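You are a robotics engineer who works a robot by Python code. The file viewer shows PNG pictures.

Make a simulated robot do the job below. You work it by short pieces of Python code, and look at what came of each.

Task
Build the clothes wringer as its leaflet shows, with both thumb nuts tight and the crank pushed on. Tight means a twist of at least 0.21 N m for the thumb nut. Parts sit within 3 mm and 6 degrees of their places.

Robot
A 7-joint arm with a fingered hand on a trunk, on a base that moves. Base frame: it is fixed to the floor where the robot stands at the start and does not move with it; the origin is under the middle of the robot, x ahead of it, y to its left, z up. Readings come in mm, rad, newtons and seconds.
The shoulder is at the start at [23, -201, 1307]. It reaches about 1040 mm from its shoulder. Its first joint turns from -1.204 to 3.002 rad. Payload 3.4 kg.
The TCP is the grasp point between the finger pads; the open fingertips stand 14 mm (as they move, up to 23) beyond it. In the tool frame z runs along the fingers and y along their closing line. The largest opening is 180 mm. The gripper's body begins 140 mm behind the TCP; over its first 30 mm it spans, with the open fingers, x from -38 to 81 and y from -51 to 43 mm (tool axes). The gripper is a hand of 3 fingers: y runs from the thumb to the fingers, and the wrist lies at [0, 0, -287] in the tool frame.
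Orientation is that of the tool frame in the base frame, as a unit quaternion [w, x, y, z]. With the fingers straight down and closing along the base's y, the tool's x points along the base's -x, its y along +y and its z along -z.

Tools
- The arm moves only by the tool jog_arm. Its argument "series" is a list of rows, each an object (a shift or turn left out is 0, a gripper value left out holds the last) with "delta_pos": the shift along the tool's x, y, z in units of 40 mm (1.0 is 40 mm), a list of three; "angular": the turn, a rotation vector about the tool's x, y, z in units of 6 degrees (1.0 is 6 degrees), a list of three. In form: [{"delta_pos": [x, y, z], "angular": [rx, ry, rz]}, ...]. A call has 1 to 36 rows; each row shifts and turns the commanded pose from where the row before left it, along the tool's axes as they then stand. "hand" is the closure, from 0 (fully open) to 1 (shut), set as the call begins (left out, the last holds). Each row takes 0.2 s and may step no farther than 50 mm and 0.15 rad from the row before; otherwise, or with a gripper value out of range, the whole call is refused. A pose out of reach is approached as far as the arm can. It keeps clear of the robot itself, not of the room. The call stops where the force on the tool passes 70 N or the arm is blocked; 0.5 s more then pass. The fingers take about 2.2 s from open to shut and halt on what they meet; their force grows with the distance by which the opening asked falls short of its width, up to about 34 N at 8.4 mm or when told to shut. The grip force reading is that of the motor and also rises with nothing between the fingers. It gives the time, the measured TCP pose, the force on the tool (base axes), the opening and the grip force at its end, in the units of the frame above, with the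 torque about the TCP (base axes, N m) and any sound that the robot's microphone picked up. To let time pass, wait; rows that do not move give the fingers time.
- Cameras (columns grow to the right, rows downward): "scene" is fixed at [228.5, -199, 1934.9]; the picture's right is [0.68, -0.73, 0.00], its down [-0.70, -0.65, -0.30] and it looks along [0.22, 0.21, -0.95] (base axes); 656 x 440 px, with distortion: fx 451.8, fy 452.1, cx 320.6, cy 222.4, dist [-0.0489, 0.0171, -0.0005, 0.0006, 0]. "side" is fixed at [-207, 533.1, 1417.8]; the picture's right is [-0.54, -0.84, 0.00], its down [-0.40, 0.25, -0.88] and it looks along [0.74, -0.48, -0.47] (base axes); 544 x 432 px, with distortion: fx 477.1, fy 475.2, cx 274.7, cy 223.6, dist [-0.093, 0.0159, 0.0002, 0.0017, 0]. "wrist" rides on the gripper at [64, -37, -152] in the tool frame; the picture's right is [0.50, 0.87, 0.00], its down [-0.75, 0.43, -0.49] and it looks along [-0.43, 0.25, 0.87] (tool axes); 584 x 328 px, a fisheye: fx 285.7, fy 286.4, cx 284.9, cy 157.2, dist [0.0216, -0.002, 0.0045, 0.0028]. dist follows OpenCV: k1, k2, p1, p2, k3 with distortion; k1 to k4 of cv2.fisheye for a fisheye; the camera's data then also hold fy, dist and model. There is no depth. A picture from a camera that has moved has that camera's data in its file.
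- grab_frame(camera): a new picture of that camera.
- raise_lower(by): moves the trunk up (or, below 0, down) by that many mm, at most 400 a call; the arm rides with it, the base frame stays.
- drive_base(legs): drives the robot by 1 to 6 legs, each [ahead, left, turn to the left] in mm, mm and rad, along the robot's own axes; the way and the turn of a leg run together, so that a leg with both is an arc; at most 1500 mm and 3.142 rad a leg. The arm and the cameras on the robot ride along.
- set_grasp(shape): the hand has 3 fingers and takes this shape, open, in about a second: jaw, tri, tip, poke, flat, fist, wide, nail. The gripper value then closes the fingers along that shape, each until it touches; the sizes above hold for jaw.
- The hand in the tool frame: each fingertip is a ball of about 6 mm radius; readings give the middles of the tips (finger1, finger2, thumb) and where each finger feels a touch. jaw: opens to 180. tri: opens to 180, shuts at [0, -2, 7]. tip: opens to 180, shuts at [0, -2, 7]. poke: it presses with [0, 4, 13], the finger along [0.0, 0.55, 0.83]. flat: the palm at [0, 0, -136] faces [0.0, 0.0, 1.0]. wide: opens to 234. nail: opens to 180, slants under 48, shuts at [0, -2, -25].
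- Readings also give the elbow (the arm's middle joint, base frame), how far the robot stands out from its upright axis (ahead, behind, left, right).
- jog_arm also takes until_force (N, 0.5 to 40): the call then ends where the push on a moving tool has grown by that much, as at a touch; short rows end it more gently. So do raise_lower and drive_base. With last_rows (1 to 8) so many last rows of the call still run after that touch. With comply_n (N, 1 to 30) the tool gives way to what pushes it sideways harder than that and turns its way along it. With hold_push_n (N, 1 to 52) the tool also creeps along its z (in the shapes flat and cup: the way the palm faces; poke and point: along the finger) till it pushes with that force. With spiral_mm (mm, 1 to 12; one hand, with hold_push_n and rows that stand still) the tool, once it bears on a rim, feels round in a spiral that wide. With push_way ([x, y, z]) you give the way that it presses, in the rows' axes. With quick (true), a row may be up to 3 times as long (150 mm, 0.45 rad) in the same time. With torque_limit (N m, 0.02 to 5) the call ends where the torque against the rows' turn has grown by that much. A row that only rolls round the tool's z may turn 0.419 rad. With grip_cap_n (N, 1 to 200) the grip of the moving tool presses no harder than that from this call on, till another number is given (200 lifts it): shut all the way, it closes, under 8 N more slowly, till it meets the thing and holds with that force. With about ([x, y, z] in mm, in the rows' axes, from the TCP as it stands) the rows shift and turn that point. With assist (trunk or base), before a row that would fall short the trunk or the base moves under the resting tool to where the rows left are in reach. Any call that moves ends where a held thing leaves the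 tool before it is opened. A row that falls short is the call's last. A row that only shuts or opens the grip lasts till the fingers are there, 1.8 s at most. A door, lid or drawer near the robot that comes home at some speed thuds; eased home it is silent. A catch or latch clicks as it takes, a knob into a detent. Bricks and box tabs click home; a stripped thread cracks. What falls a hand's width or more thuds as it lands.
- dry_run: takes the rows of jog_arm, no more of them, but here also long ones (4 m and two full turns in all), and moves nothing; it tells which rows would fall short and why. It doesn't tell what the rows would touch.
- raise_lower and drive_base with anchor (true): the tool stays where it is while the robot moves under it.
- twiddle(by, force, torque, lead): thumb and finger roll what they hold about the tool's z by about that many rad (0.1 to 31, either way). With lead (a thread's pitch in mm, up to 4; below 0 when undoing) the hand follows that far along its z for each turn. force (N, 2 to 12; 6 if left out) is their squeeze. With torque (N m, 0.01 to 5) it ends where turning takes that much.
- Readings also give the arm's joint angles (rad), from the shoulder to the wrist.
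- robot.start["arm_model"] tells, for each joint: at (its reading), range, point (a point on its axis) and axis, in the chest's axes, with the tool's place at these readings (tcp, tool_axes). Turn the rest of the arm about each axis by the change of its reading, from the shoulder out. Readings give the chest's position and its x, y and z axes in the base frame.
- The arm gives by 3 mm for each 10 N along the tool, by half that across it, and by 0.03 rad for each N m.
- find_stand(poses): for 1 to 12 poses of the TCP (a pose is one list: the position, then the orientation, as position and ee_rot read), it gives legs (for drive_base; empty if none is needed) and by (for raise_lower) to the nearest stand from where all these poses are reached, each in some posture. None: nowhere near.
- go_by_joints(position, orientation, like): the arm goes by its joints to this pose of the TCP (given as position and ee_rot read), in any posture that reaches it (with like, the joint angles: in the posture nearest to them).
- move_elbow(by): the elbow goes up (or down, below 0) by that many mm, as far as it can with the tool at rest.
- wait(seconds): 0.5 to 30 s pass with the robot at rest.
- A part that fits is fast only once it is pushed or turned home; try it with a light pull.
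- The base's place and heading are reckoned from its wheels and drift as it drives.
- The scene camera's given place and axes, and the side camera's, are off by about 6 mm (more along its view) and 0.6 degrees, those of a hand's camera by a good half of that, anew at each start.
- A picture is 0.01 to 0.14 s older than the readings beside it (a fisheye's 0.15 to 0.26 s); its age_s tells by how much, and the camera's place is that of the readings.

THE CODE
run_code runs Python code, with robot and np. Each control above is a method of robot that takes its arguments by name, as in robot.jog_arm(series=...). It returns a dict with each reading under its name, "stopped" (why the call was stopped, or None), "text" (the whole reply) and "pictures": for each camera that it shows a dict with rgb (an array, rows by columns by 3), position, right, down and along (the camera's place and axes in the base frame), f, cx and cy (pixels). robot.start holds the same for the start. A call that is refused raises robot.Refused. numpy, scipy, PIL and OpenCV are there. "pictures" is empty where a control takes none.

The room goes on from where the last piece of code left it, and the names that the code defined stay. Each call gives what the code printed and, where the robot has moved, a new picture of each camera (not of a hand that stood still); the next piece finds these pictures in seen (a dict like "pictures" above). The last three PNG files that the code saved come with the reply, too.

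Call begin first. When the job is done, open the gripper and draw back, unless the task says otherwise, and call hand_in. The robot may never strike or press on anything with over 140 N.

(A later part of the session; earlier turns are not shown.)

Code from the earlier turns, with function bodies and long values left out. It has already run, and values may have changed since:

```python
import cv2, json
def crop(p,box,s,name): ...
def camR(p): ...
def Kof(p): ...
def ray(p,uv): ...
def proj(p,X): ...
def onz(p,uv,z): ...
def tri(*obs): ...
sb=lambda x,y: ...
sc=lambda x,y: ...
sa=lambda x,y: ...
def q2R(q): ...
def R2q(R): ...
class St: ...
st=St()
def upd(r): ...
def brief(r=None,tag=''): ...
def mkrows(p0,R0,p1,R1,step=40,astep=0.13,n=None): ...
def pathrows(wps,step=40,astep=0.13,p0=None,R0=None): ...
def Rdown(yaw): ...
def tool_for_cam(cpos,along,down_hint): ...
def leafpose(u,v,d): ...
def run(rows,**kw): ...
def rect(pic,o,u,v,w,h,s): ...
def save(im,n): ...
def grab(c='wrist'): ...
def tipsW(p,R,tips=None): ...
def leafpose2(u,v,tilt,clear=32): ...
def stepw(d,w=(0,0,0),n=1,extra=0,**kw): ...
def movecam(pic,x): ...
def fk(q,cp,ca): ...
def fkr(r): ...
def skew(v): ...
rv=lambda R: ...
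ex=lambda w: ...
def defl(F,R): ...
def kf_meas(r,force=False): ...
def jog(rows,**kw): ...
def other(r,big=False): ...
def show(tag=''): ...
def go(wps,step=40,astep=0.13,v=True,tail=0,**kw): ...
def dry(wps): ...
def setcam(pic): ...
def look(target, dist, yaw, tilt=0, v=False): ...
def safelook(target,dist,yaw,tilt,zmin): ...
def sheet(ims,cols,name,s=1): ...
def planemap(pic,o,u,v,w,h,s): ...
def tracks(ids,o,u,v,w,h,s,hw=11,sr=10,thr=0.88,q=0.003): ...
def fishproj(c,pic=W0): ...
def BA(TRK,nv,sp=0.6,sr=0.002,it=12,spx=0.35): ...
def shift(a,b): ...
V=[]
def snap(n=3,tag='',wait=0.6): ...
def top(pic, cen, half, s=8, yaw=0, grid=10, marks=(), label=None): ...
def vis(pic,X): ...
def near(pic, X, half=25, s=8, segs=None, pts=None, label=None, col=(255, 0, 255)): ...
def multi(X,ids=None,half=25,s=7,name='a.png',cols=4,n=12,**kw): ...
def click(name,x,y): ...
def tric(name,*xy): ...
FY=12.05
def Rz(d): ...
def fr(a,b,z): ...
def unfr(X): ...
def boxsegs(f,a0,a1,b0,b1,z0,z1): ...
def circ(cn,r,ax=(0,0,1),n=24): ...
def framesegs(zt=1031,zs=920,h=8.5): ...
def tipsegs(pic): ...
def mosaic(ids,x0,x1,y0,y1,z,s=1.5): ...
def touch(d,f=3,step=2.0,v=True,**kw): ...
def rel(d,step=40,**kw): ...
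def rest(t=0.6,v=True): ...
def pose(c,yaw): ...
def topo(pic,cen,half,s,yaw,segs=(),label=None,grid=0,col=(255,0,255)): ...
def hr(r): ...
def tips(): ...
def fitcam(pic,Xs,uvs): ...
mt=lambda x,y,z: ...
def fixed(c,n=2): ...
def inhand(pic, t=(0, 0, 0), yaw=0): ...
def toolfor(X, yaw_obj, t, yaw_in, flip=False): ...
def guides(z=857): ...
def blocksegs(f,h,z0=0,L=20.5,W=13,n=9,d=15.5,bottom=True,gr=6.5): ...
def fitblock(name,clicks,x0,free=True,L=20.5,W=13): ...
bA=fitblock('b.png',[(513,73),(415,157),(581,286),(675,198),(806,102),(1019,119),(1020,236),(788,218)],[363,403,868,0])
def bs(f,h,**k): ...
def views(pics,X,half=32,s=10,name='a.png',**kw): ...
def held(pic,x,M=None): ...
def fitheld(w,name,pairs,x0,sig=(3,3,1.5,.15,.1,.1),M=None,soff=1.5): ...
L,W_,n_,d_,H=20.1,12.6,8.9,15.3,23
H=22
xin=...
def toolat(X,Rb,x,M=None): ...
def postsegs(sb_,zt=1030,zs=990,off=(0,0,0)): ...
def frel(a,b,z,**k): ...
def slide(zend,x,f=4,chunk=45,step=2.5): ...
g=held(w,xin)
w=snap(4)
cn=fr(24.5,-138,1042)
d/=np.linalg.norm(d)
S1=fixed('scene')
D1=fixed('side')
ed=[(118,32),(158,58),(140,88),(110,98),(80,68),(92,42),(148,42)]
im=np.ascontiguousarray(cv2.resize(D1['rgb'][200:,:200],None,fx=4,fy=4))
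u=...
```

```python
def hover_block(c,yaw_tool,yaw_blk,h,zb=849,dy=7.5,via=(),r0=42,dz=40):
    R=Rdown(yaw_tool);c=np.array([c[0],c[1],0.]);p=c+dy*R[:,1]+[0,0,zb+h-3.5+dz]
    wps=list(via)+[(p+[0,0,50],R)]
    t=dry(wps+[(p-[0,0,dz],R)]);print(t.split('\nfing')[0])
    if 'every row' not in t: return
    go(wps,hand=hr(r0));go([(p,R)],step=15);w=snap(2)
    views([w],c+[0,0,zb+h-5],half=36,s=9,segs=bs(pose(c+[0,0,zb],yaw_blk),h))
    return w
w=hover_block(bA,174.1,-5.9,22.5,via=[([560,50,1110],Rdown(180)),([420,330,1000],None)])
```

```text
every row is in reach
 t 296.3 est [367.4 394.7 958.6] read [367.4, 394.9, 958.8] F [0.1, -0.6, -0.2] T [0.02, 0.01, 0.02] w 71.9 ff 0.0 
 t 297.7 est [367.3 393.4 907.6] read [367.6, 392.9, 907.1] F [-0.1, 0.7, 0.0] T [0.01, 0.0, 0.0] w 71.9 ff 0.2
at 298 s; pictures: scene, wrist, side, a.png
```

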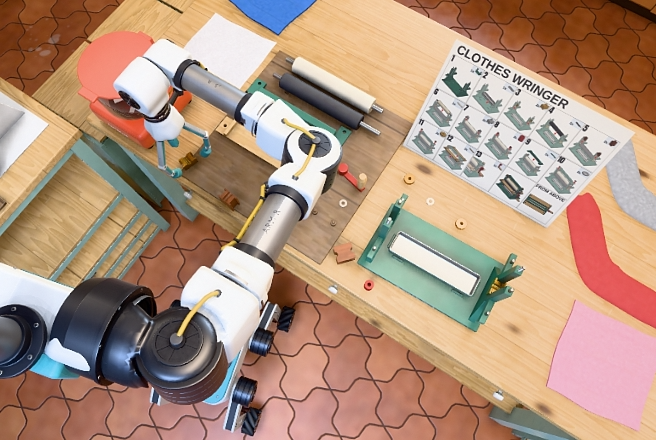

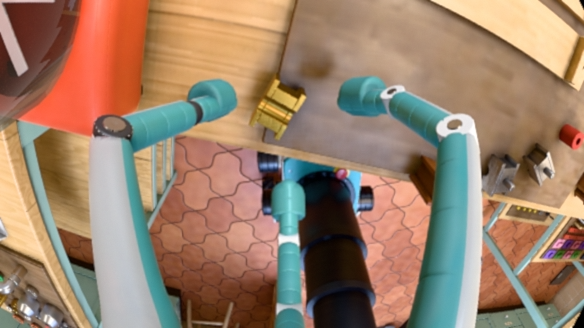

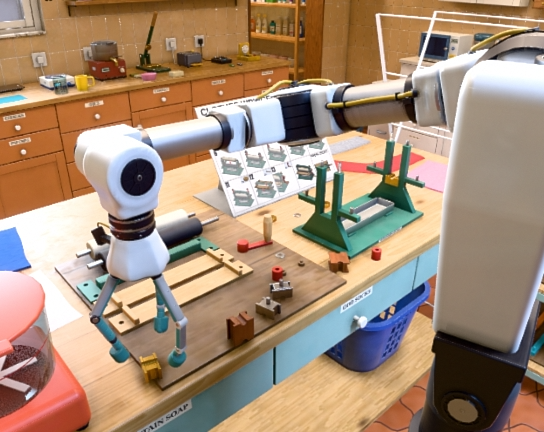

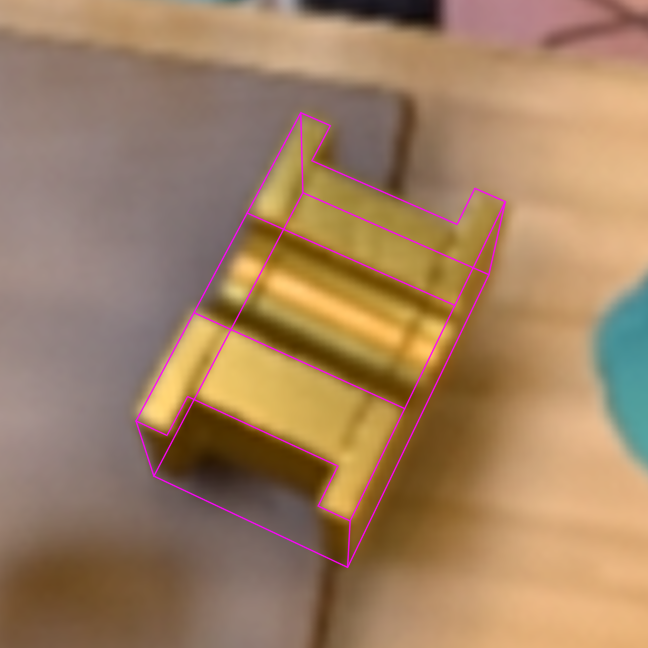

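```python
def pick(dz,cap=10,lift=70,r_=None):
    r=rel([0,0,-dz],step=5,until_force=4,v=False)
    if r['stopped']: tips();return False
    jog([{}],hand=1,grip_cap_n=cap);rest(v=False);show();tips()
    rel([0,0,10],step=4,v=False);rel([0,0,lift-10],step=20);tips();return True
if pick(40.3):
    go([([400,300,960],Rdown(190))])
    w=snap(3);sd=fixed('side',4);g=held(w,xin);views([w,sd],g(0,0,15),segs=bs(g,22))
```

```text
t 303.4 est [367.4 393.1 867.1] read [367.8, 392.2, 866.4] F [0.4, 0.5, 0.0] T [0.03, 0.01, 0.01] w 31.1 ff 10.0 
    > touch: [[8.7, 4.7, 5.4], [-7.9, 4.9, 5.0], [0.3, -21.0, 6.2]]
   tips [[9.4, 7.6, 4.3], [-8.5, 9.0, 4.8], [-0.1, -24.8, 6.5]] touch [[8.7, 4.7, 5.4], [-7.9, 4.9, 5.0], [0.3, -21.0, 6.2]] w 31.1 ff 10.0
 t 305.9 est [367.5 393.  936.9] read [366.9, 392.2, 936.9] F [1.1, -0.4, -1.5] T [0.0, 0.01, 0.0] w 30.5 ff 10.1 
    > touch: [[6.9, 3.7, 3.1], [-6.2, 3.5, 5.2], [0.1, -21.7, 6.5]]
   tips [[7.9, 8.2, 4.2], [-6.0, 7.9, 5.6], [0.2, -25.7, 6.6]] touch [[6.9, 3.7, 3.1], [-6.2, 3.5, 5.2], [0.1, -21.7, 6.5]] w 30.5 ff 10.1
 t 307.0 est [399.6 300.2 959.4] read [398.9, 301.4, 958.1] F [-1.1, 0.6, -0.6] T [0.01, 0.02, 0.01] w 30.3 ff 9.8 
    > touch: [[5.7, 3.6, 3.2], [-5.9, 4.0, 4.9], [0.4, -21.3, 6.0]]
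at 308 s; pictures: scene, wrist, side, a.png
```

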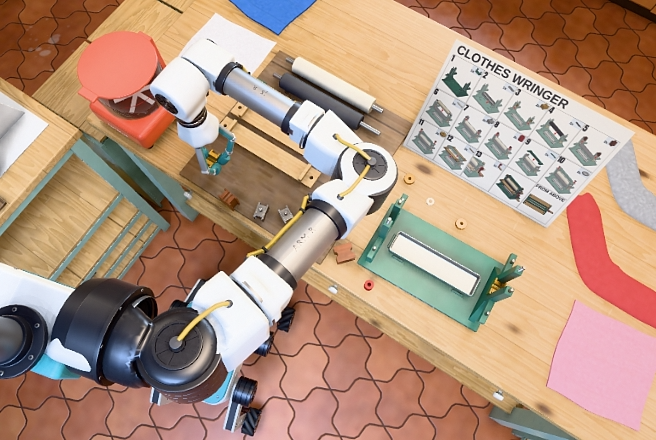

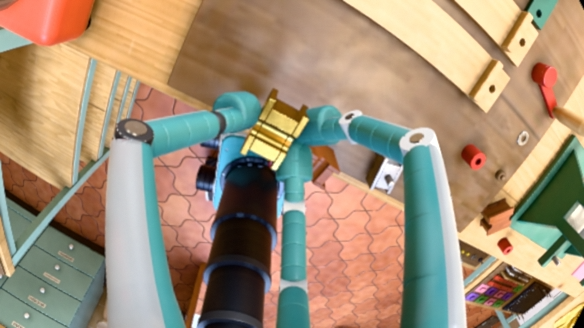

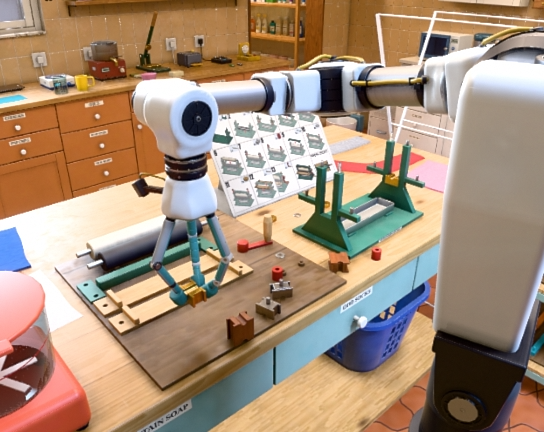

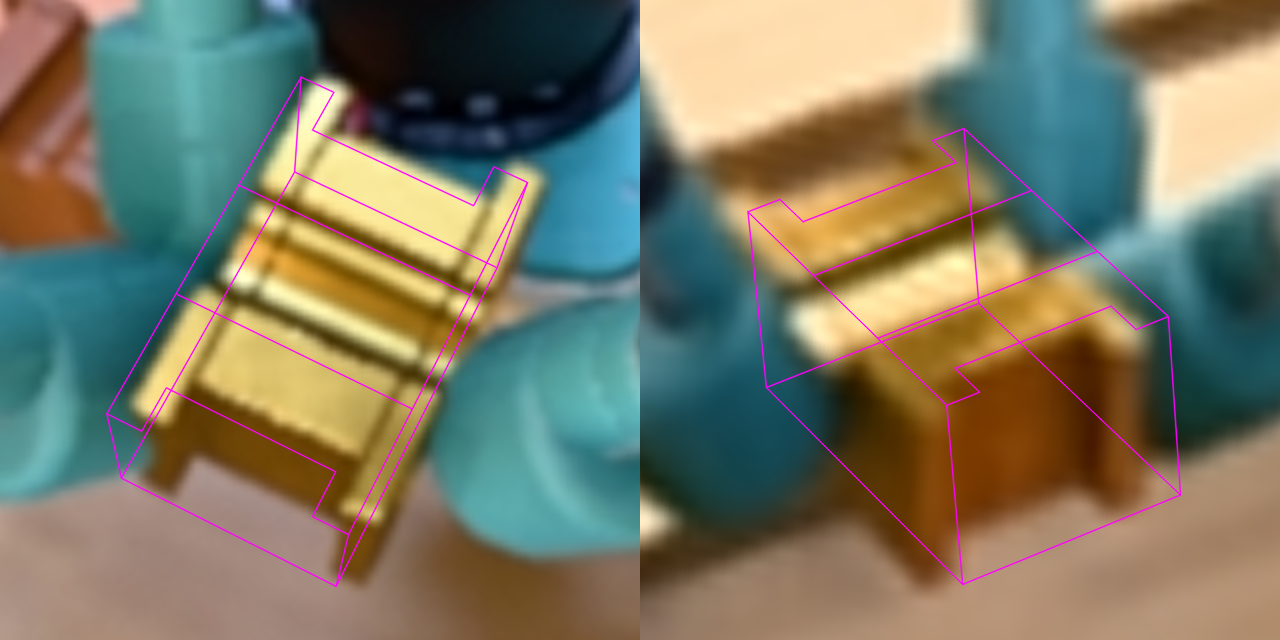

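```python
def blockpairs(H,wc,sc_=()):
    PW=[(-L,-W_,H),(-L,W_,H),(L,-W_,H),(L,W_,H),(d_,-n_,H),(d_,n_,H),(-d_,-n_,H),(-d_,n_,H),(L,W_,0),(L,n_,0),(L,-n_,0),(d_,-n_,0)]
    PS_=[(-L,W_,H),(-L,-W_,H),(-L,W_,0),(-L,-W_,0)]
    return [(c,p) for c,p in list(zip(wc,PW))+list(zip(sc_,PS_)) if c is not None]
xin=fitheld(w,'a.png',blockpairs(22,[(314,72),(548,175),(129,412),(378,524),(197,386),(362,457),(333,131),(488,196),(361,586),(333,573),(172,496),(193,455)],[(925,408),(1145,338),(925,590),(1143,498)]),[0,-8,17,0,0,0])
def over_slot(sb_,x,H,via=(),zb=1036,Rb=None,off=(0,0)):
    Rb=Rz(FY) if Rb is None else Rb
    p,R=toolat(fr(off[0],sb_*138+off[1],1062),Rb,x)
    wps=list(via)+[(p+[0,0,25],R)]
    t=dry(wps+[(p-[0,0,100],R)]);print(t.split('\nfing')[0])
    go(wps);go([(p,R)],step=10,v=False)
    p,R=toolat(fr(off[0],sb_*138+off[1],zb),Rb,x);go([(p,R)],step=6,until_force=3)
    w=snap(3);g=held(w,x)
    views([w,fixed('side',3)],fr(0,sb_*138,1040),half=45,s=8,segs=bs(g,H)[:1]+postsegs(sb_));return w
w=over_slot(1,xin,22,via=[([470,120,1110],None)])
```

```text
t [-1.5  -7.72 16.11] deg [-2.9  0.3 -0.8] off [-2.1  0.1] +- [0.31 0.24 0.72] [0.6 0.6 0.3] res px [0.5 0.5 0.5 0.1 1.3 0.9 1.  0.7 0.1 0.8 0.4 0.6 0.4 0.8 0.4 0.3]
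every row is in reach
 t 311.0 est [ 565.7 -104.9 1102.9] read [566.4, -105.0, 1103.0] F [0.1, 0.2, 0.1] T [-0.05, 0.02, 0.01] w 30.5 ff 9.6 
    > touch: [[6.2, 4.4, 4.1], [-6.3, 3.5, 5.2], [-0.6, -22.0, 6.8]]
 t 313.8 est [ 564.  -105.4 1051.7] read [563.1, -106.1, 1051.8] F [0.3, -0.1, -1.1] T [0.02, -0.02, 0.01] w 30.0 ff 10.1 
    > touch: [[5.2, 5.2, 4.3], [-4.4, 5.0, 4.4], [-0.9, -21.0, 6.7]]
at 314 s; pictures: scene, wrist, side, a.png
```

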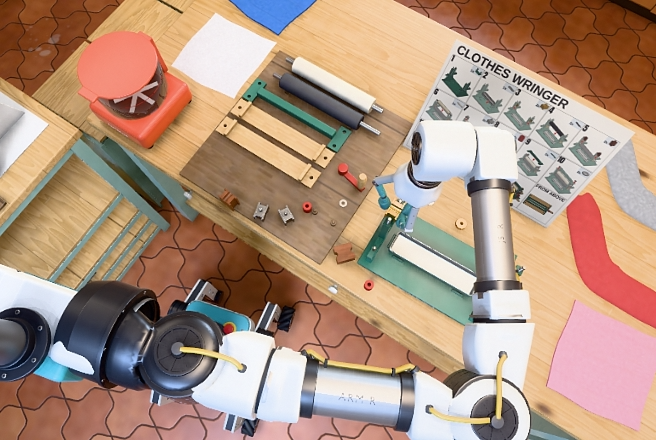

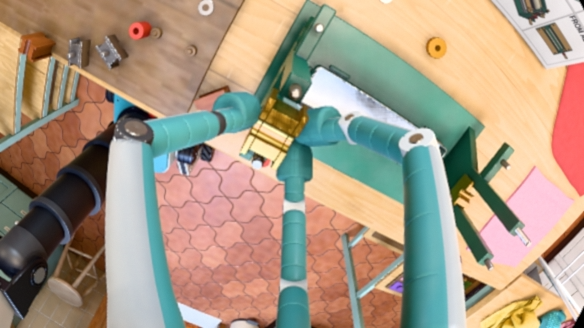

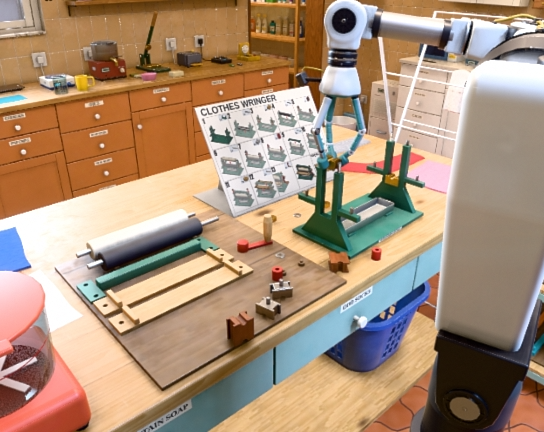

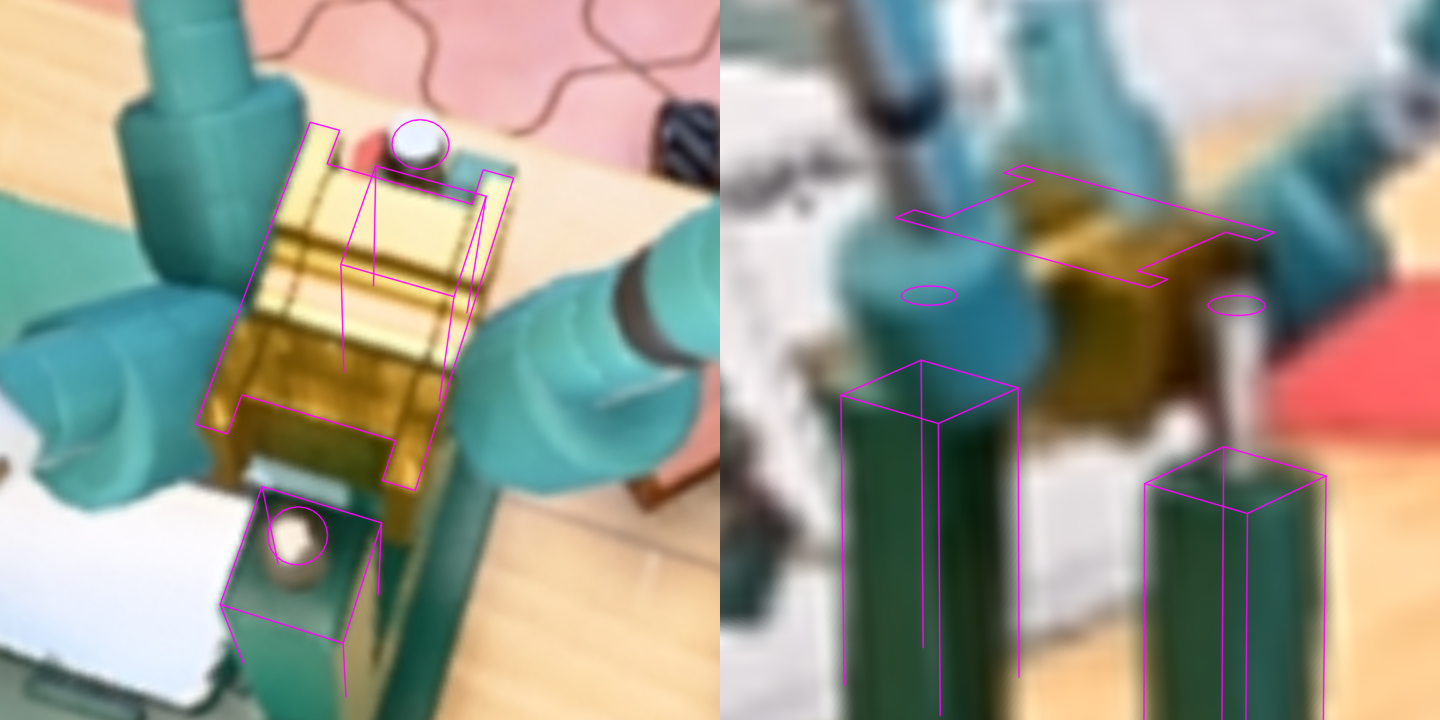

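```python
frel(0,-0.3,0)
r=touch([0,0,-18],3,1.0)
if not r['stopped']: r=slide(912,xin)
tips();w=snap(2);g=held(w,xin)
views([w,fixed('side')],g(0,0,15),half=45,s=8,segs=bs(g,22)[:1])
```

```text
t 314.9 est [ 563.7 -105.8 1051.6] read [562.4, -106.1, 1051.1] F [0.1, 0.6, -1.6] T [-0.01, 0.02, 0.03] w 30.4 ff 9.8 
    > touch: [[5.1, 5.0, 4.0], [-5.1, 5.0, 4.9], [0.1, -21.2, 5.6]]
touch t 318.9 est [ 563.8 -106.  1033.5] read [564.2, -107.1, 1033.4] F [-0.1, 0.0, -1.3] T [-0.01, 0.0, 0.0] w 29.9 ff 10.1 
    > touch: [[4.2, 4.7, 3.5], [-4.3, 4.9, 5.1], [0.4, -21.6, 5.7]]
 t 322.9 est [ 563.9 -106.   988.3] read [564.5, -105.7, 987.4] F [0.0, -0.2, -2.2] T [-0.05, -0.02, 0.02] w 29.9 ff 10.0 
    > touch: [[5.0, 4.4, 4.3], [-5.6, 5.2, 5.4], [-0.6, -20.8, 6.2]]
   part at [ -0.7 137.2 972.6]
 t 327.0 est [ 564.  -105.8  943.2] read [564.1, -105.4, 942.8] F [0.3, -1.3, -1.3] T [0.0, 0.02, 0.02] w 29.7 ff 10.2 
    > touch: [[5.0, 5.4, 3.8], [-5.6, 4.8, 5.0], [-0.5, -20.5, 6.6]]
   part at [ -0.6 137.4 927.5]
 t 329.1 est [ 563.6 -105.7  932. ] read [563.2, -105.5, 932.0] F [0.2, -2.0, -0.2] T [0.0, 0.01, 0.06] w 29.7 ff 9.8 STOP:stopped in row 7: the force on the tool changed by as much as was asked; the commanded pose now lies on the row's line, as far along as the tool got
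    > touch: [[4.7, 4.1, 4.4], [-5.1, 4.5, 5.3], [-0.9, -20.9, 6.4]]
   part at [ -0.9 137.6 916.3]
   tips [[5.8, 8.5, 3.0], [-4.7, 8.3, 4.6], [-0.6, -25.6, 6.0]] touch [[4.7, 4.1, 4.4], [-5.1, 4.5, 5.3], [-0.9, -20.9, 6.4]] w 29.7 ff 9.8
at 330 s; pictures: scene, wrist, side, a.png
```

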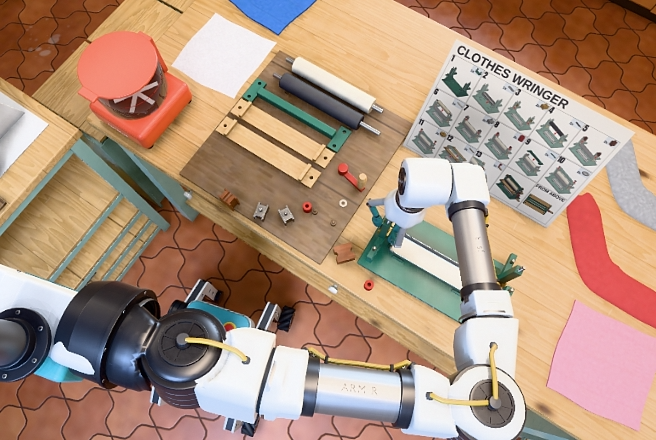

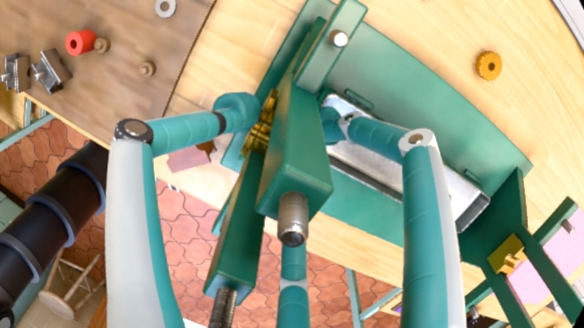

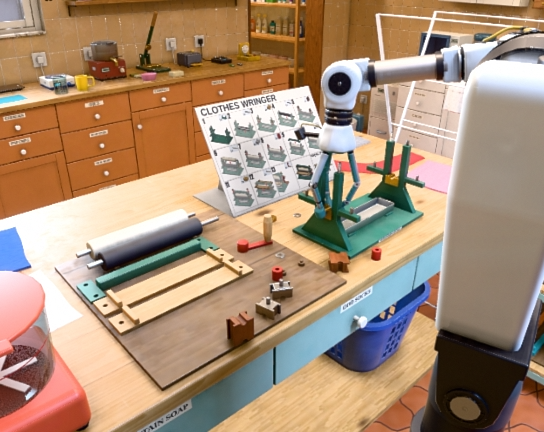

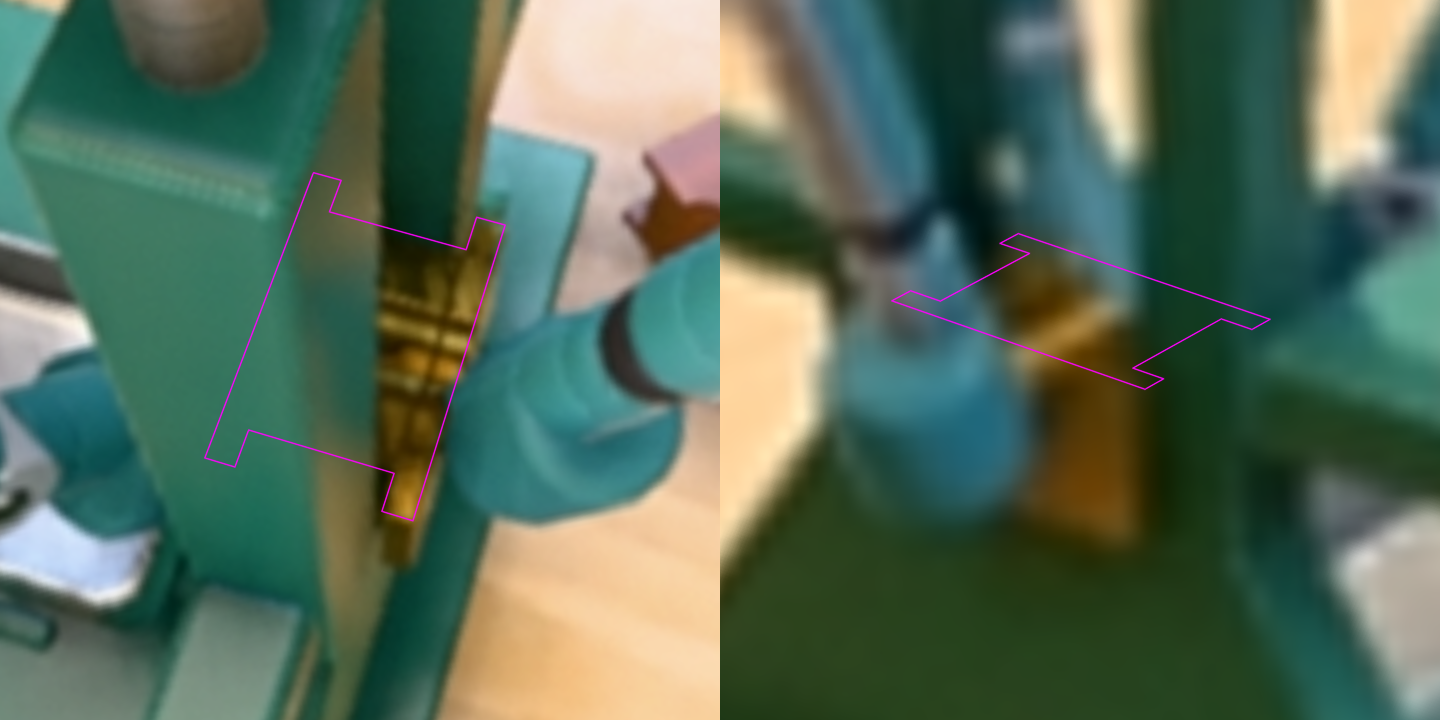

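```python
jog([{}],hand=hr(36));tips()
r=rel([0,0,60],step=10,until_force=5,v=False);r=rel([0,0,110],step=20,until_force=5)
go([([640,130,1100],Rdown(170)),([700,250,1000],Rdown(140))],hand=hr(60));B1=snap(3)
go([([735,200,980],Rdown(100))]);B2=snap(3)
go([([700,290,980],Rdown(60))]);B3=snap(3)
go([([690,230,980],Rdown(10))]);B4=snap(3)
n0=len(V)-4;print(n0)
sheet([top(V[i],[762,270,871],(200,70),3.4,10,20,label=i) for i in range(n0,n0+4)],1,'a.png')
```

```text
tips [[30.8, 17.7, 6.4], [-31.7, 19.1, 7.8], [0.5, -36.1, 7.2]] touch None w 60.1 ff 0.0
 t 339.0 est [ 563.4 -105.5 1101.8] read [564.0, -106.5, 1101.6] F [-0.3, -0.5, -0.2] T [-0.04, 0.05, -0.02] w 59.8 ff 0.1 
 t 342.0 est [698.4 249.5 999.3] read [697.5, 248.7, 999.1] F [0.5, -0.3, 0.0] T [-0.01, 0.0, 0.02] w 107.9 ff 0.1 
 t 344.3 est [735.5 200.  980.1] read [736.1, 200.1, 980.3] F [-0.3, 0.3, -0.6] T [-0.05, 0.02, -0.01] w 107.9 ff 0.0 
 t 346.7 est [700.2 290.1 980.2] read [700.6, 290.2, 980.5] F [0.2, -0.1, 0.5] T [-0.02, -0.01, -0.01] w 107.9 ff 0.1 
 t 349.8 est [689.9 230.3 979.3] read [689.7, 230.8, 978.2] F [-0.2, -0.1, -0.3] T [-0.02, -0.02, 0.01] w 107.9 ff 0.0 
41
at 350 s; pictures: scene, wrist, side, a.png
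```

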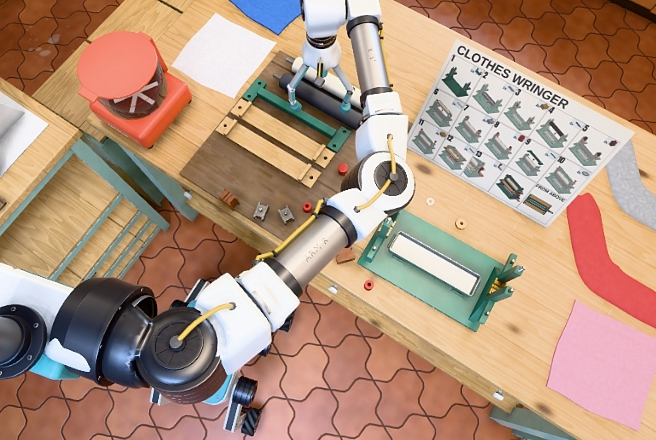

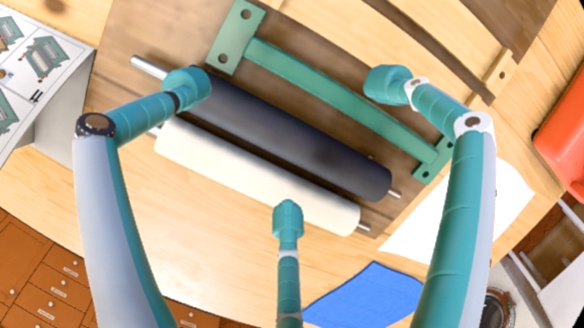

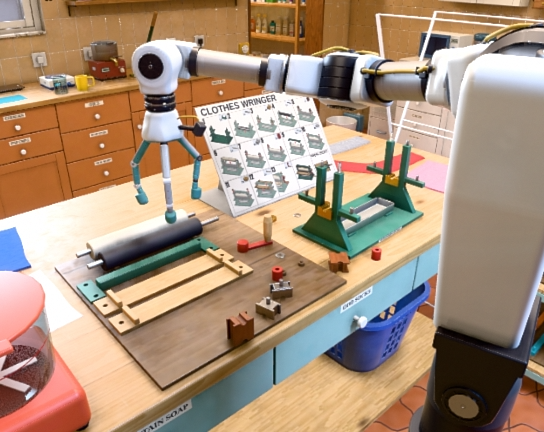

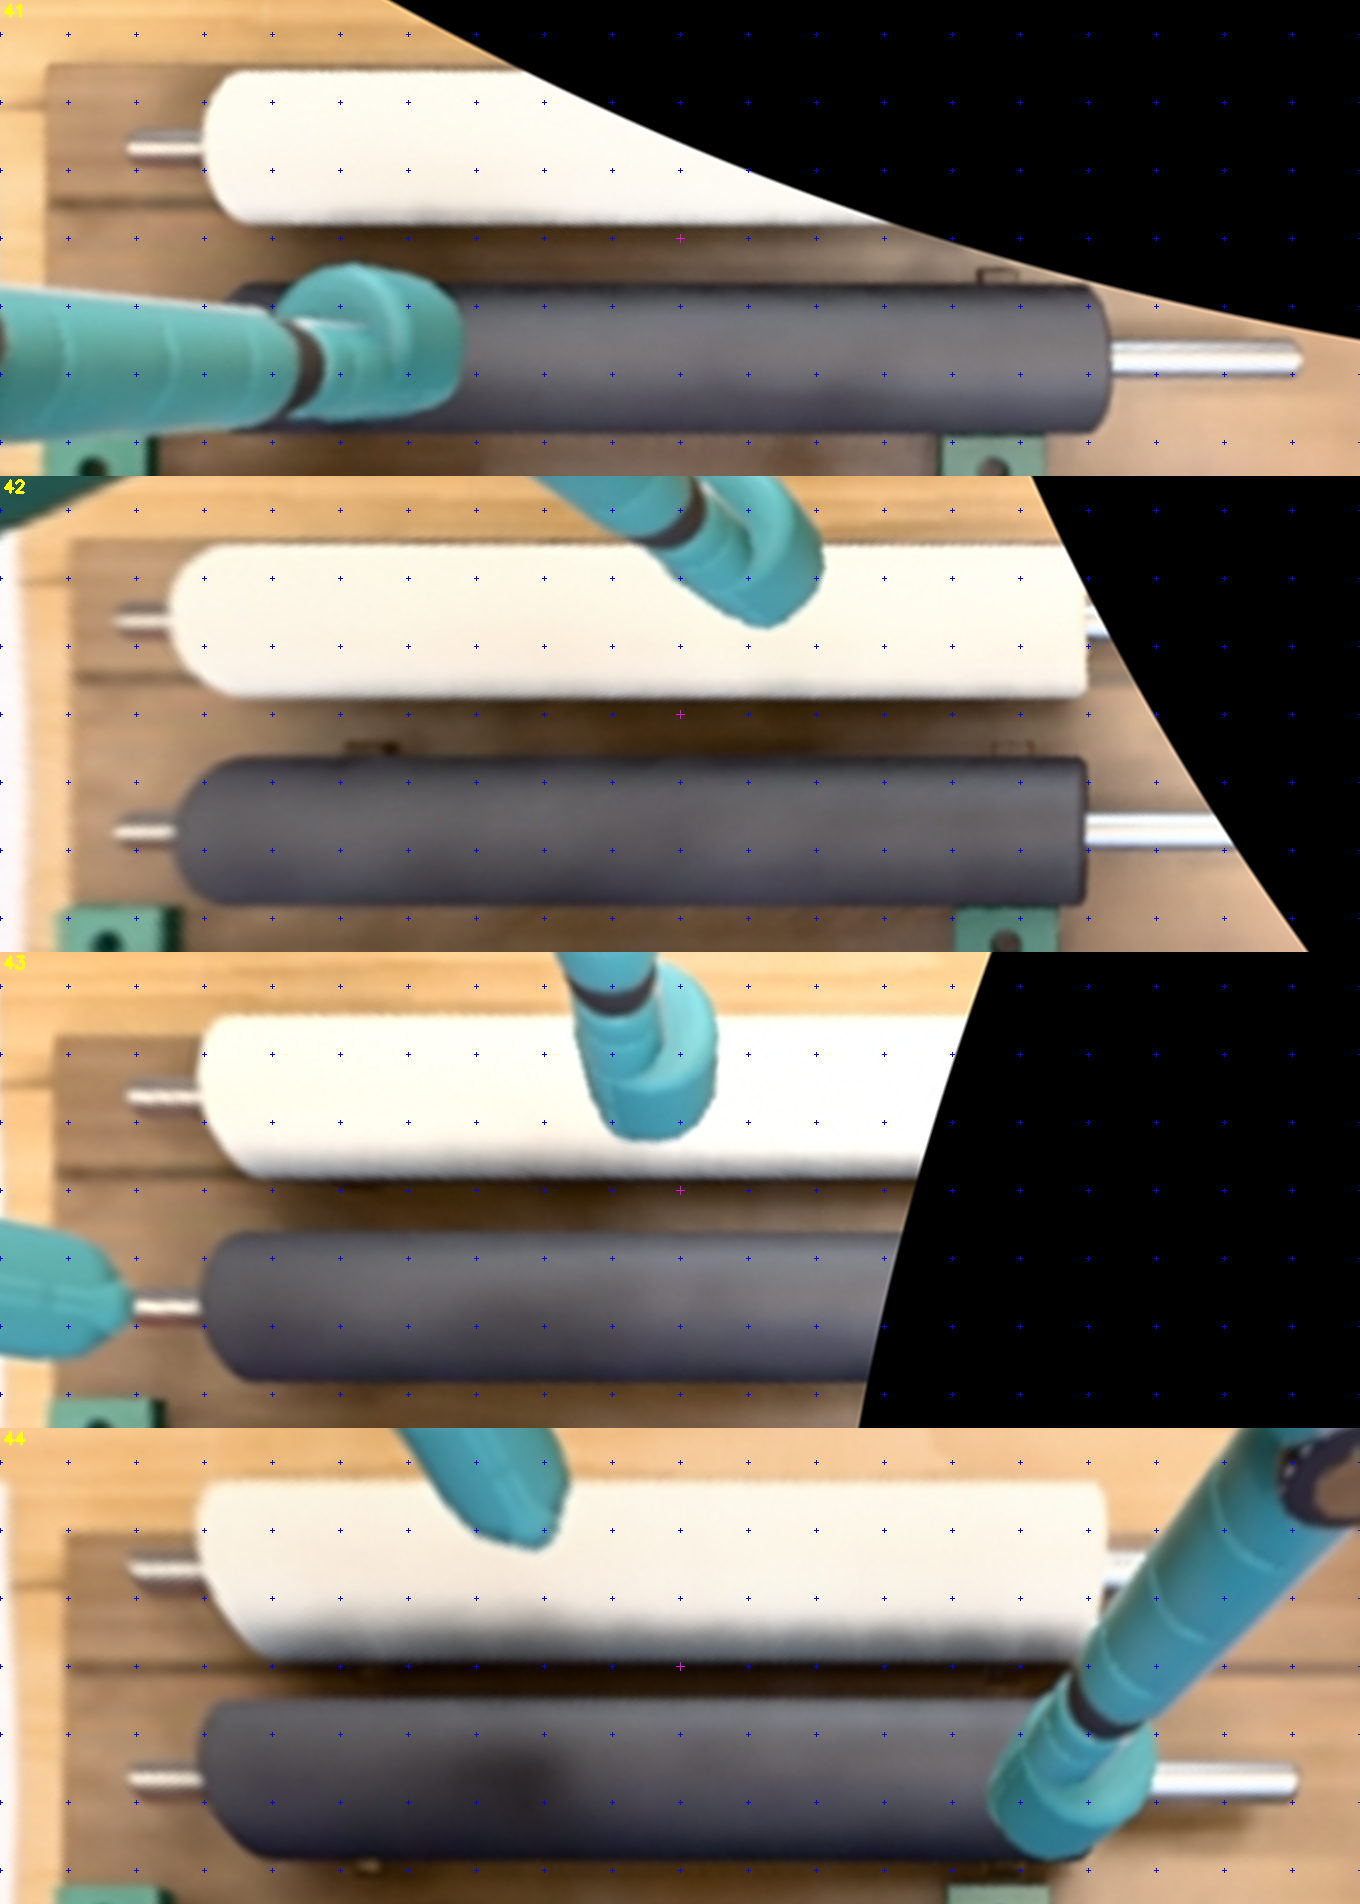

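```python
rf=pose([762,270,0],10)
def rollsegs(f,r=22,hl=123,e0=-185,e1=155,cam=None):
    ax=f(0,1,0)-f(0,0,0);S=[circ(f(0,s*hl,0),r,ax) for s in(-1,1)]+[circ(f(0,e,0),5,ax) for e in(e0,e1)]
    if cam is not None:
        d=f(0,0,0)-cam;d-=ax*(ax@d);D=np.linalg.norm(d);d/=D;n=np.cross(ax,d)
        for rr,b0,b1 in((r,-hl,hl),(5,e0,-hl),(5,hl,e1)):
            for s in(-1,1):
                o=s*n*rr*np.sqrt(1-(rr/D)**2)-d*rr*rr/D;S.append([f(0,b0,0)+o,f(0,b1,0)+o])
    return S
dc=rf(-34.5,3.5,872.3);print(dc)
R=Rdown(280);p=dc+9*R[:,1]+Rz(10)@[0,-4,0]+[0,0,4]
wps=[([690,240,1000],Rdown(100)),([700,250,1000],Rdown(190)),(p+[0,0,110],R),(p+[0,0,45],R)]
print(dry(wps+[(p,R)]))
go(wps,hand=hr(44));w=snap(3);print(st.r['joint angles']);tips()
f=pose(dc,10)
sheet([topo(v,dc,(200,50),3.4,10,rollsegs(f,cam=v['position'])+(tipsegs(v) if v is w else [])) for v in (w,B1,B2,B4)],1,'a.png')
```

```text
[727.416 267.456 872.3  ]
every row is in reach
fingertips at the last pose, as now bent (base frame): [[758.0, 321.0, 870.0], [776.0, 219.0, 870.0], [679.0, 254.0, 870.0]]
 t 359.8 est [737.  264.4 921.8] read [736.3, 265.4, 921.9] F [0.4, 0.3, 0.2] T [0.02, -0.03, 0.03] w 75.8 ff 0.1 
[1.401, 0.36, -1.41, 0.651, -1.752, 1.496, -2.585]
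   tips [[38.1, 21.9, 7.3], [-39.0, 22.2, 8.1], [0.2, -44.1, 7.3]] touch None w 75.8 ff 0.0
at 360 s; pictures: scene, wrist, side, a.png
```

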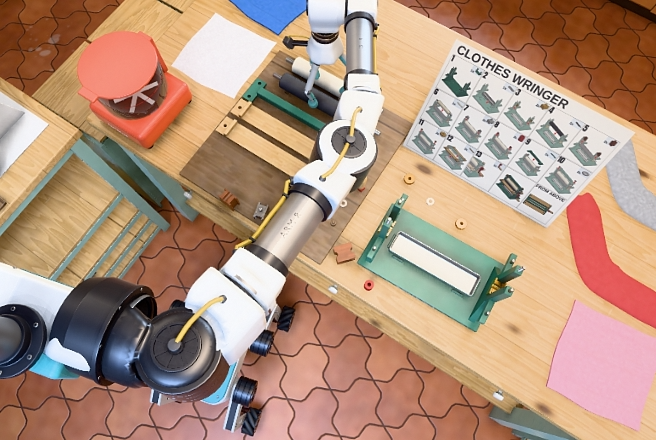

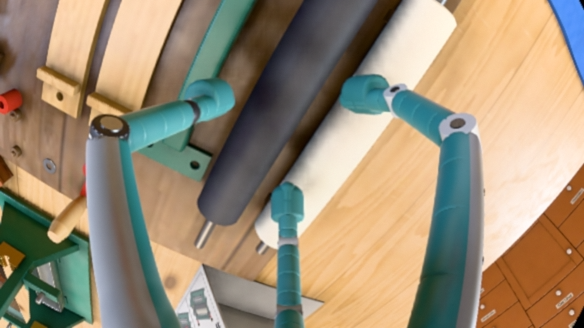

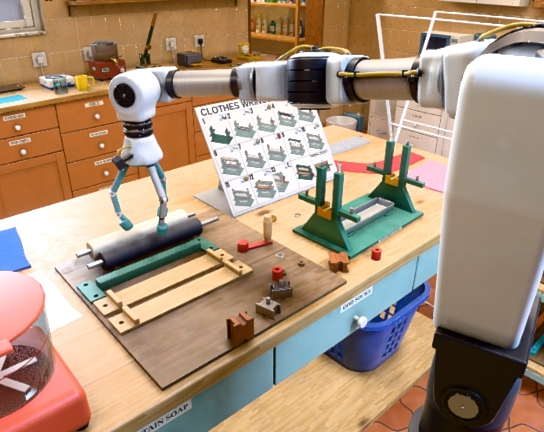

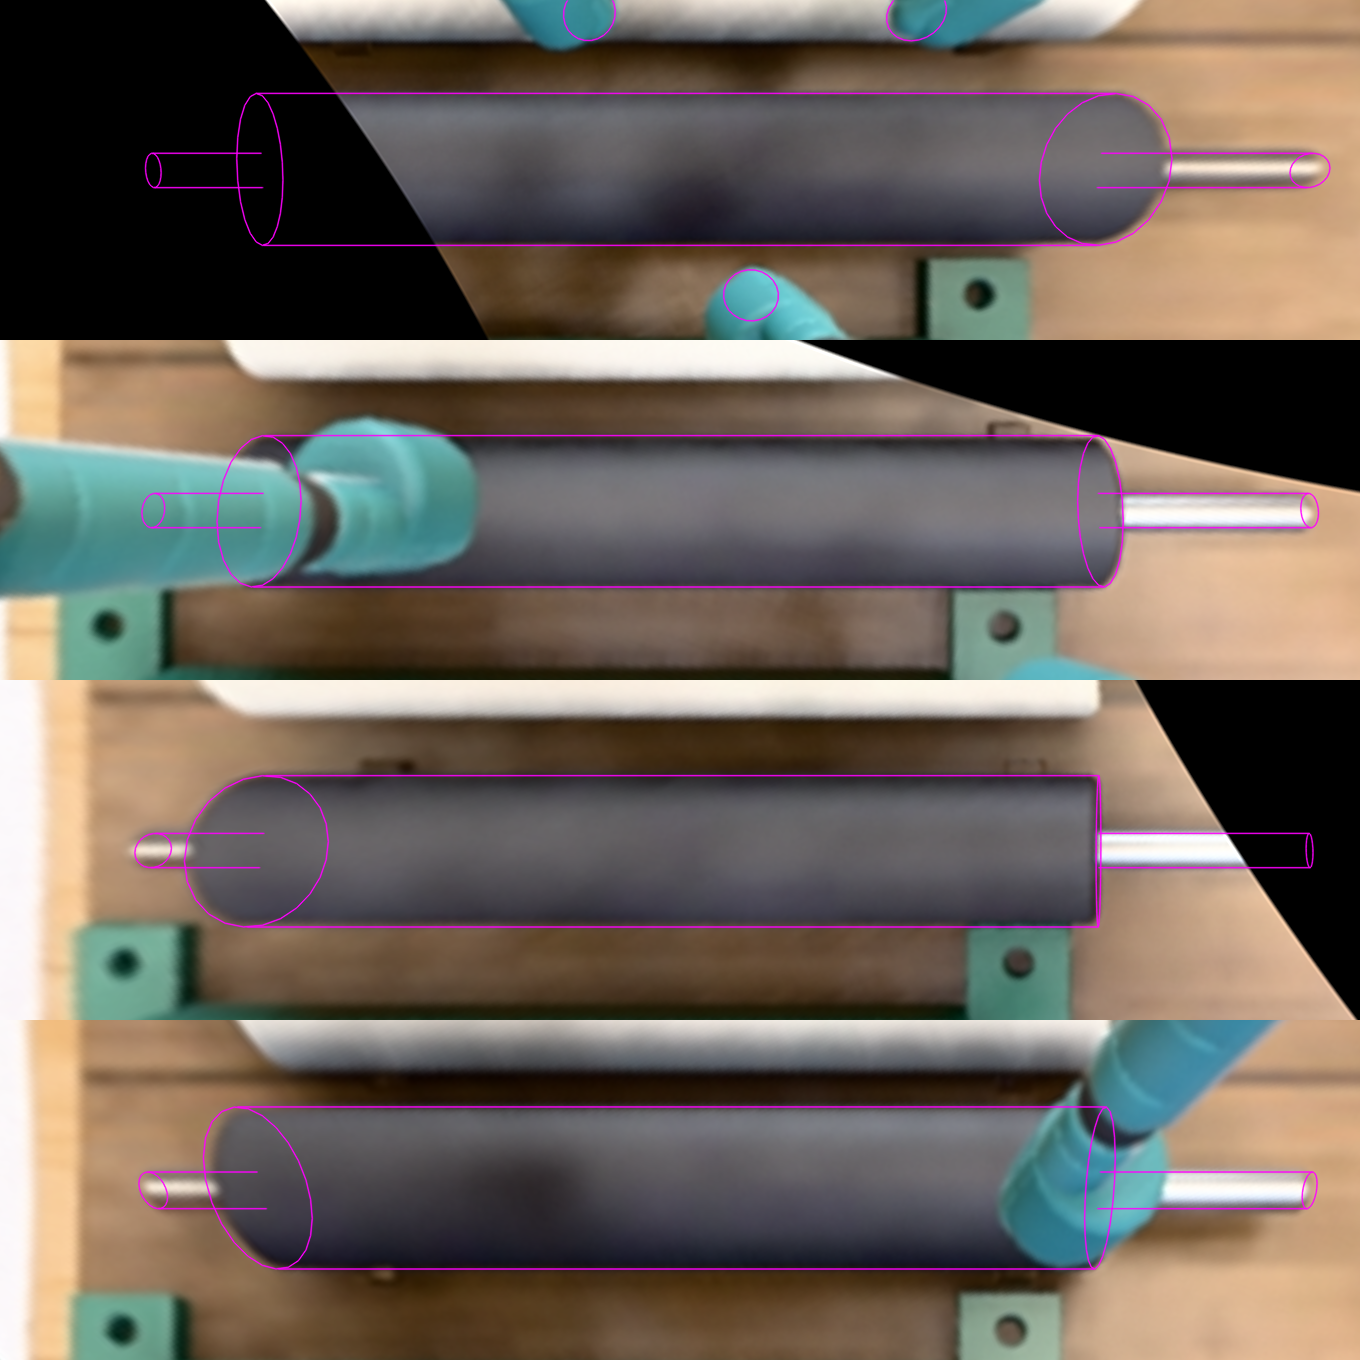

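```python
dc=rf(-34.5,2.7,872.0)
go([(p+[0,0,25],R)],step=10,v=False)
r=go([(p,R)],step=2,until_force=3);tips()
w=snap(2);f=pose(dc,10)
views([w,fixed('side')],dc,half=70,s=5,segs=tipsegs(w))
```

```text
t 364.7 est [738.1 265.6 883. ] read [739.0, 266.0, 883.0] F [0.2, -0.2, 0.8] T [-0.02, -0.01, 0.0] w 75.9 ff 0.1 STOP:stopped in row 13: the force on the tool changed by as much as was asked; the commanded pose now lies on the row's line, as far along as the tool got
   tips [[38.6, 23.0, 7.4], [-38.3, 22.4, 7.3], [0.2, -44.1, 7.3]] touch None w 75.9 ff 0.1
at 365 s; pictures: scene, wrist, side, a.png
```

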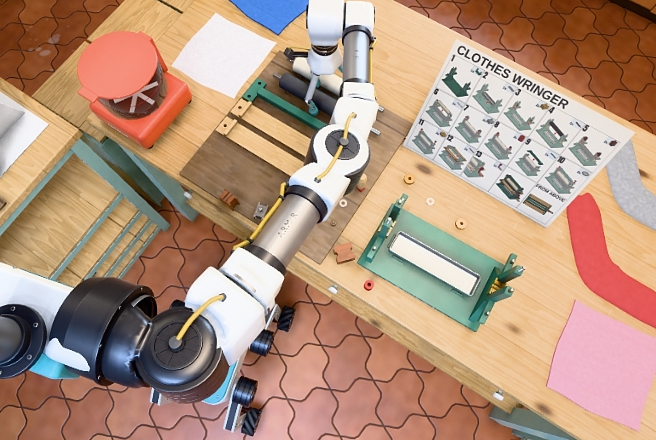

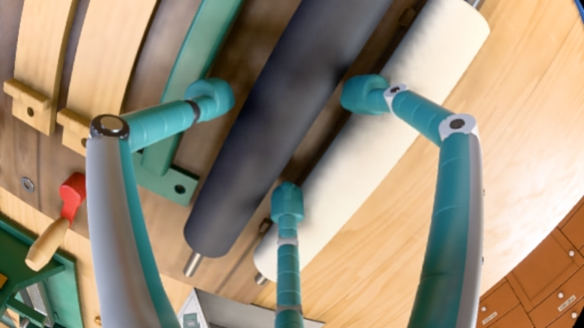

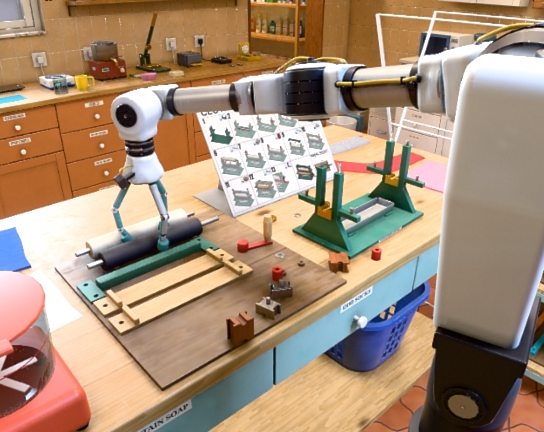

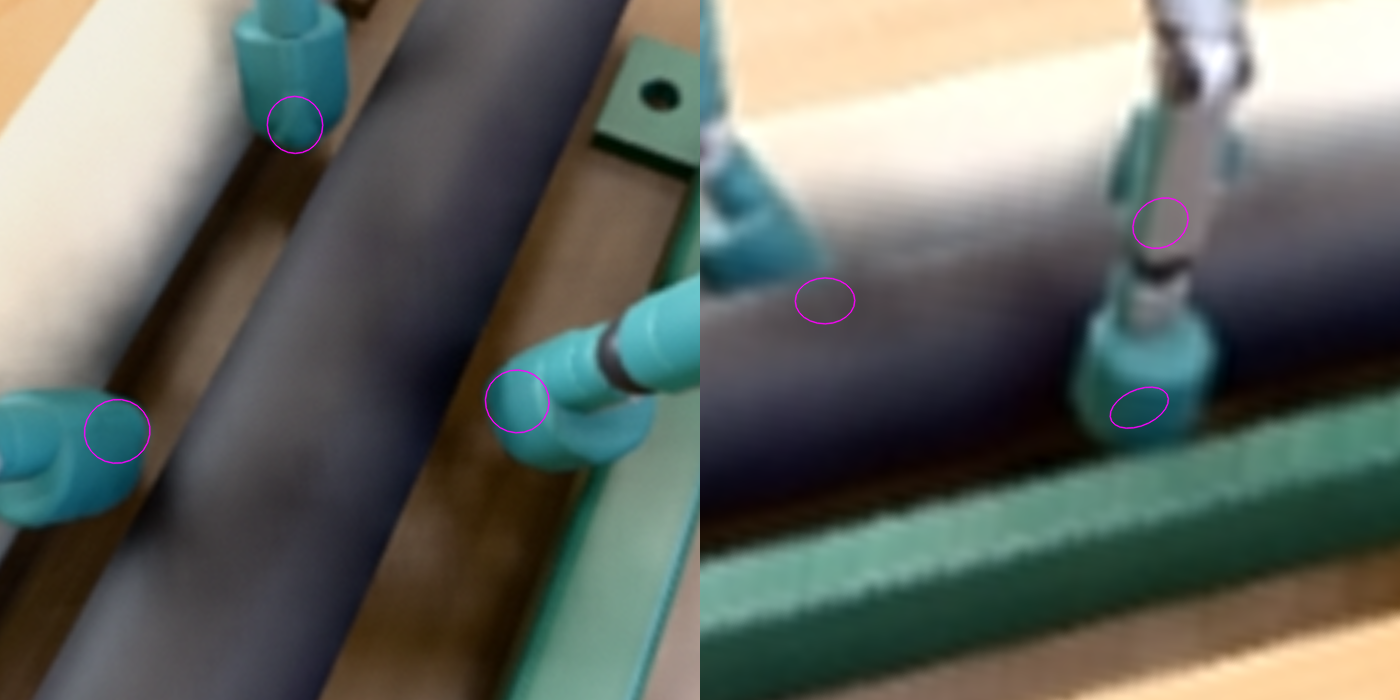

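```python
wc=rf(27.4,2.7,872.0)
sheet([topo(v,(dc+wc)/2,(200,70),3.4,10,rollsegs(pose(dc,10),hl=122,cam=v['position'])+rollsegs(pose(wc,10),hl=122,e0=-155,cam=v['position'])+tipsegs(v)) for v in (V[-2],V[-1])],1,'a.png')
for t in st.r['fingertips']: print((st.pe+st.Re@np.array(t)-dc)@Rz(10))
```

```text
[32.26  34.887  3.815]
[ 32.56  -41.213   3.705]
[-33.94   -2.712   3.676]
at 365 s; pictures: a.png
```

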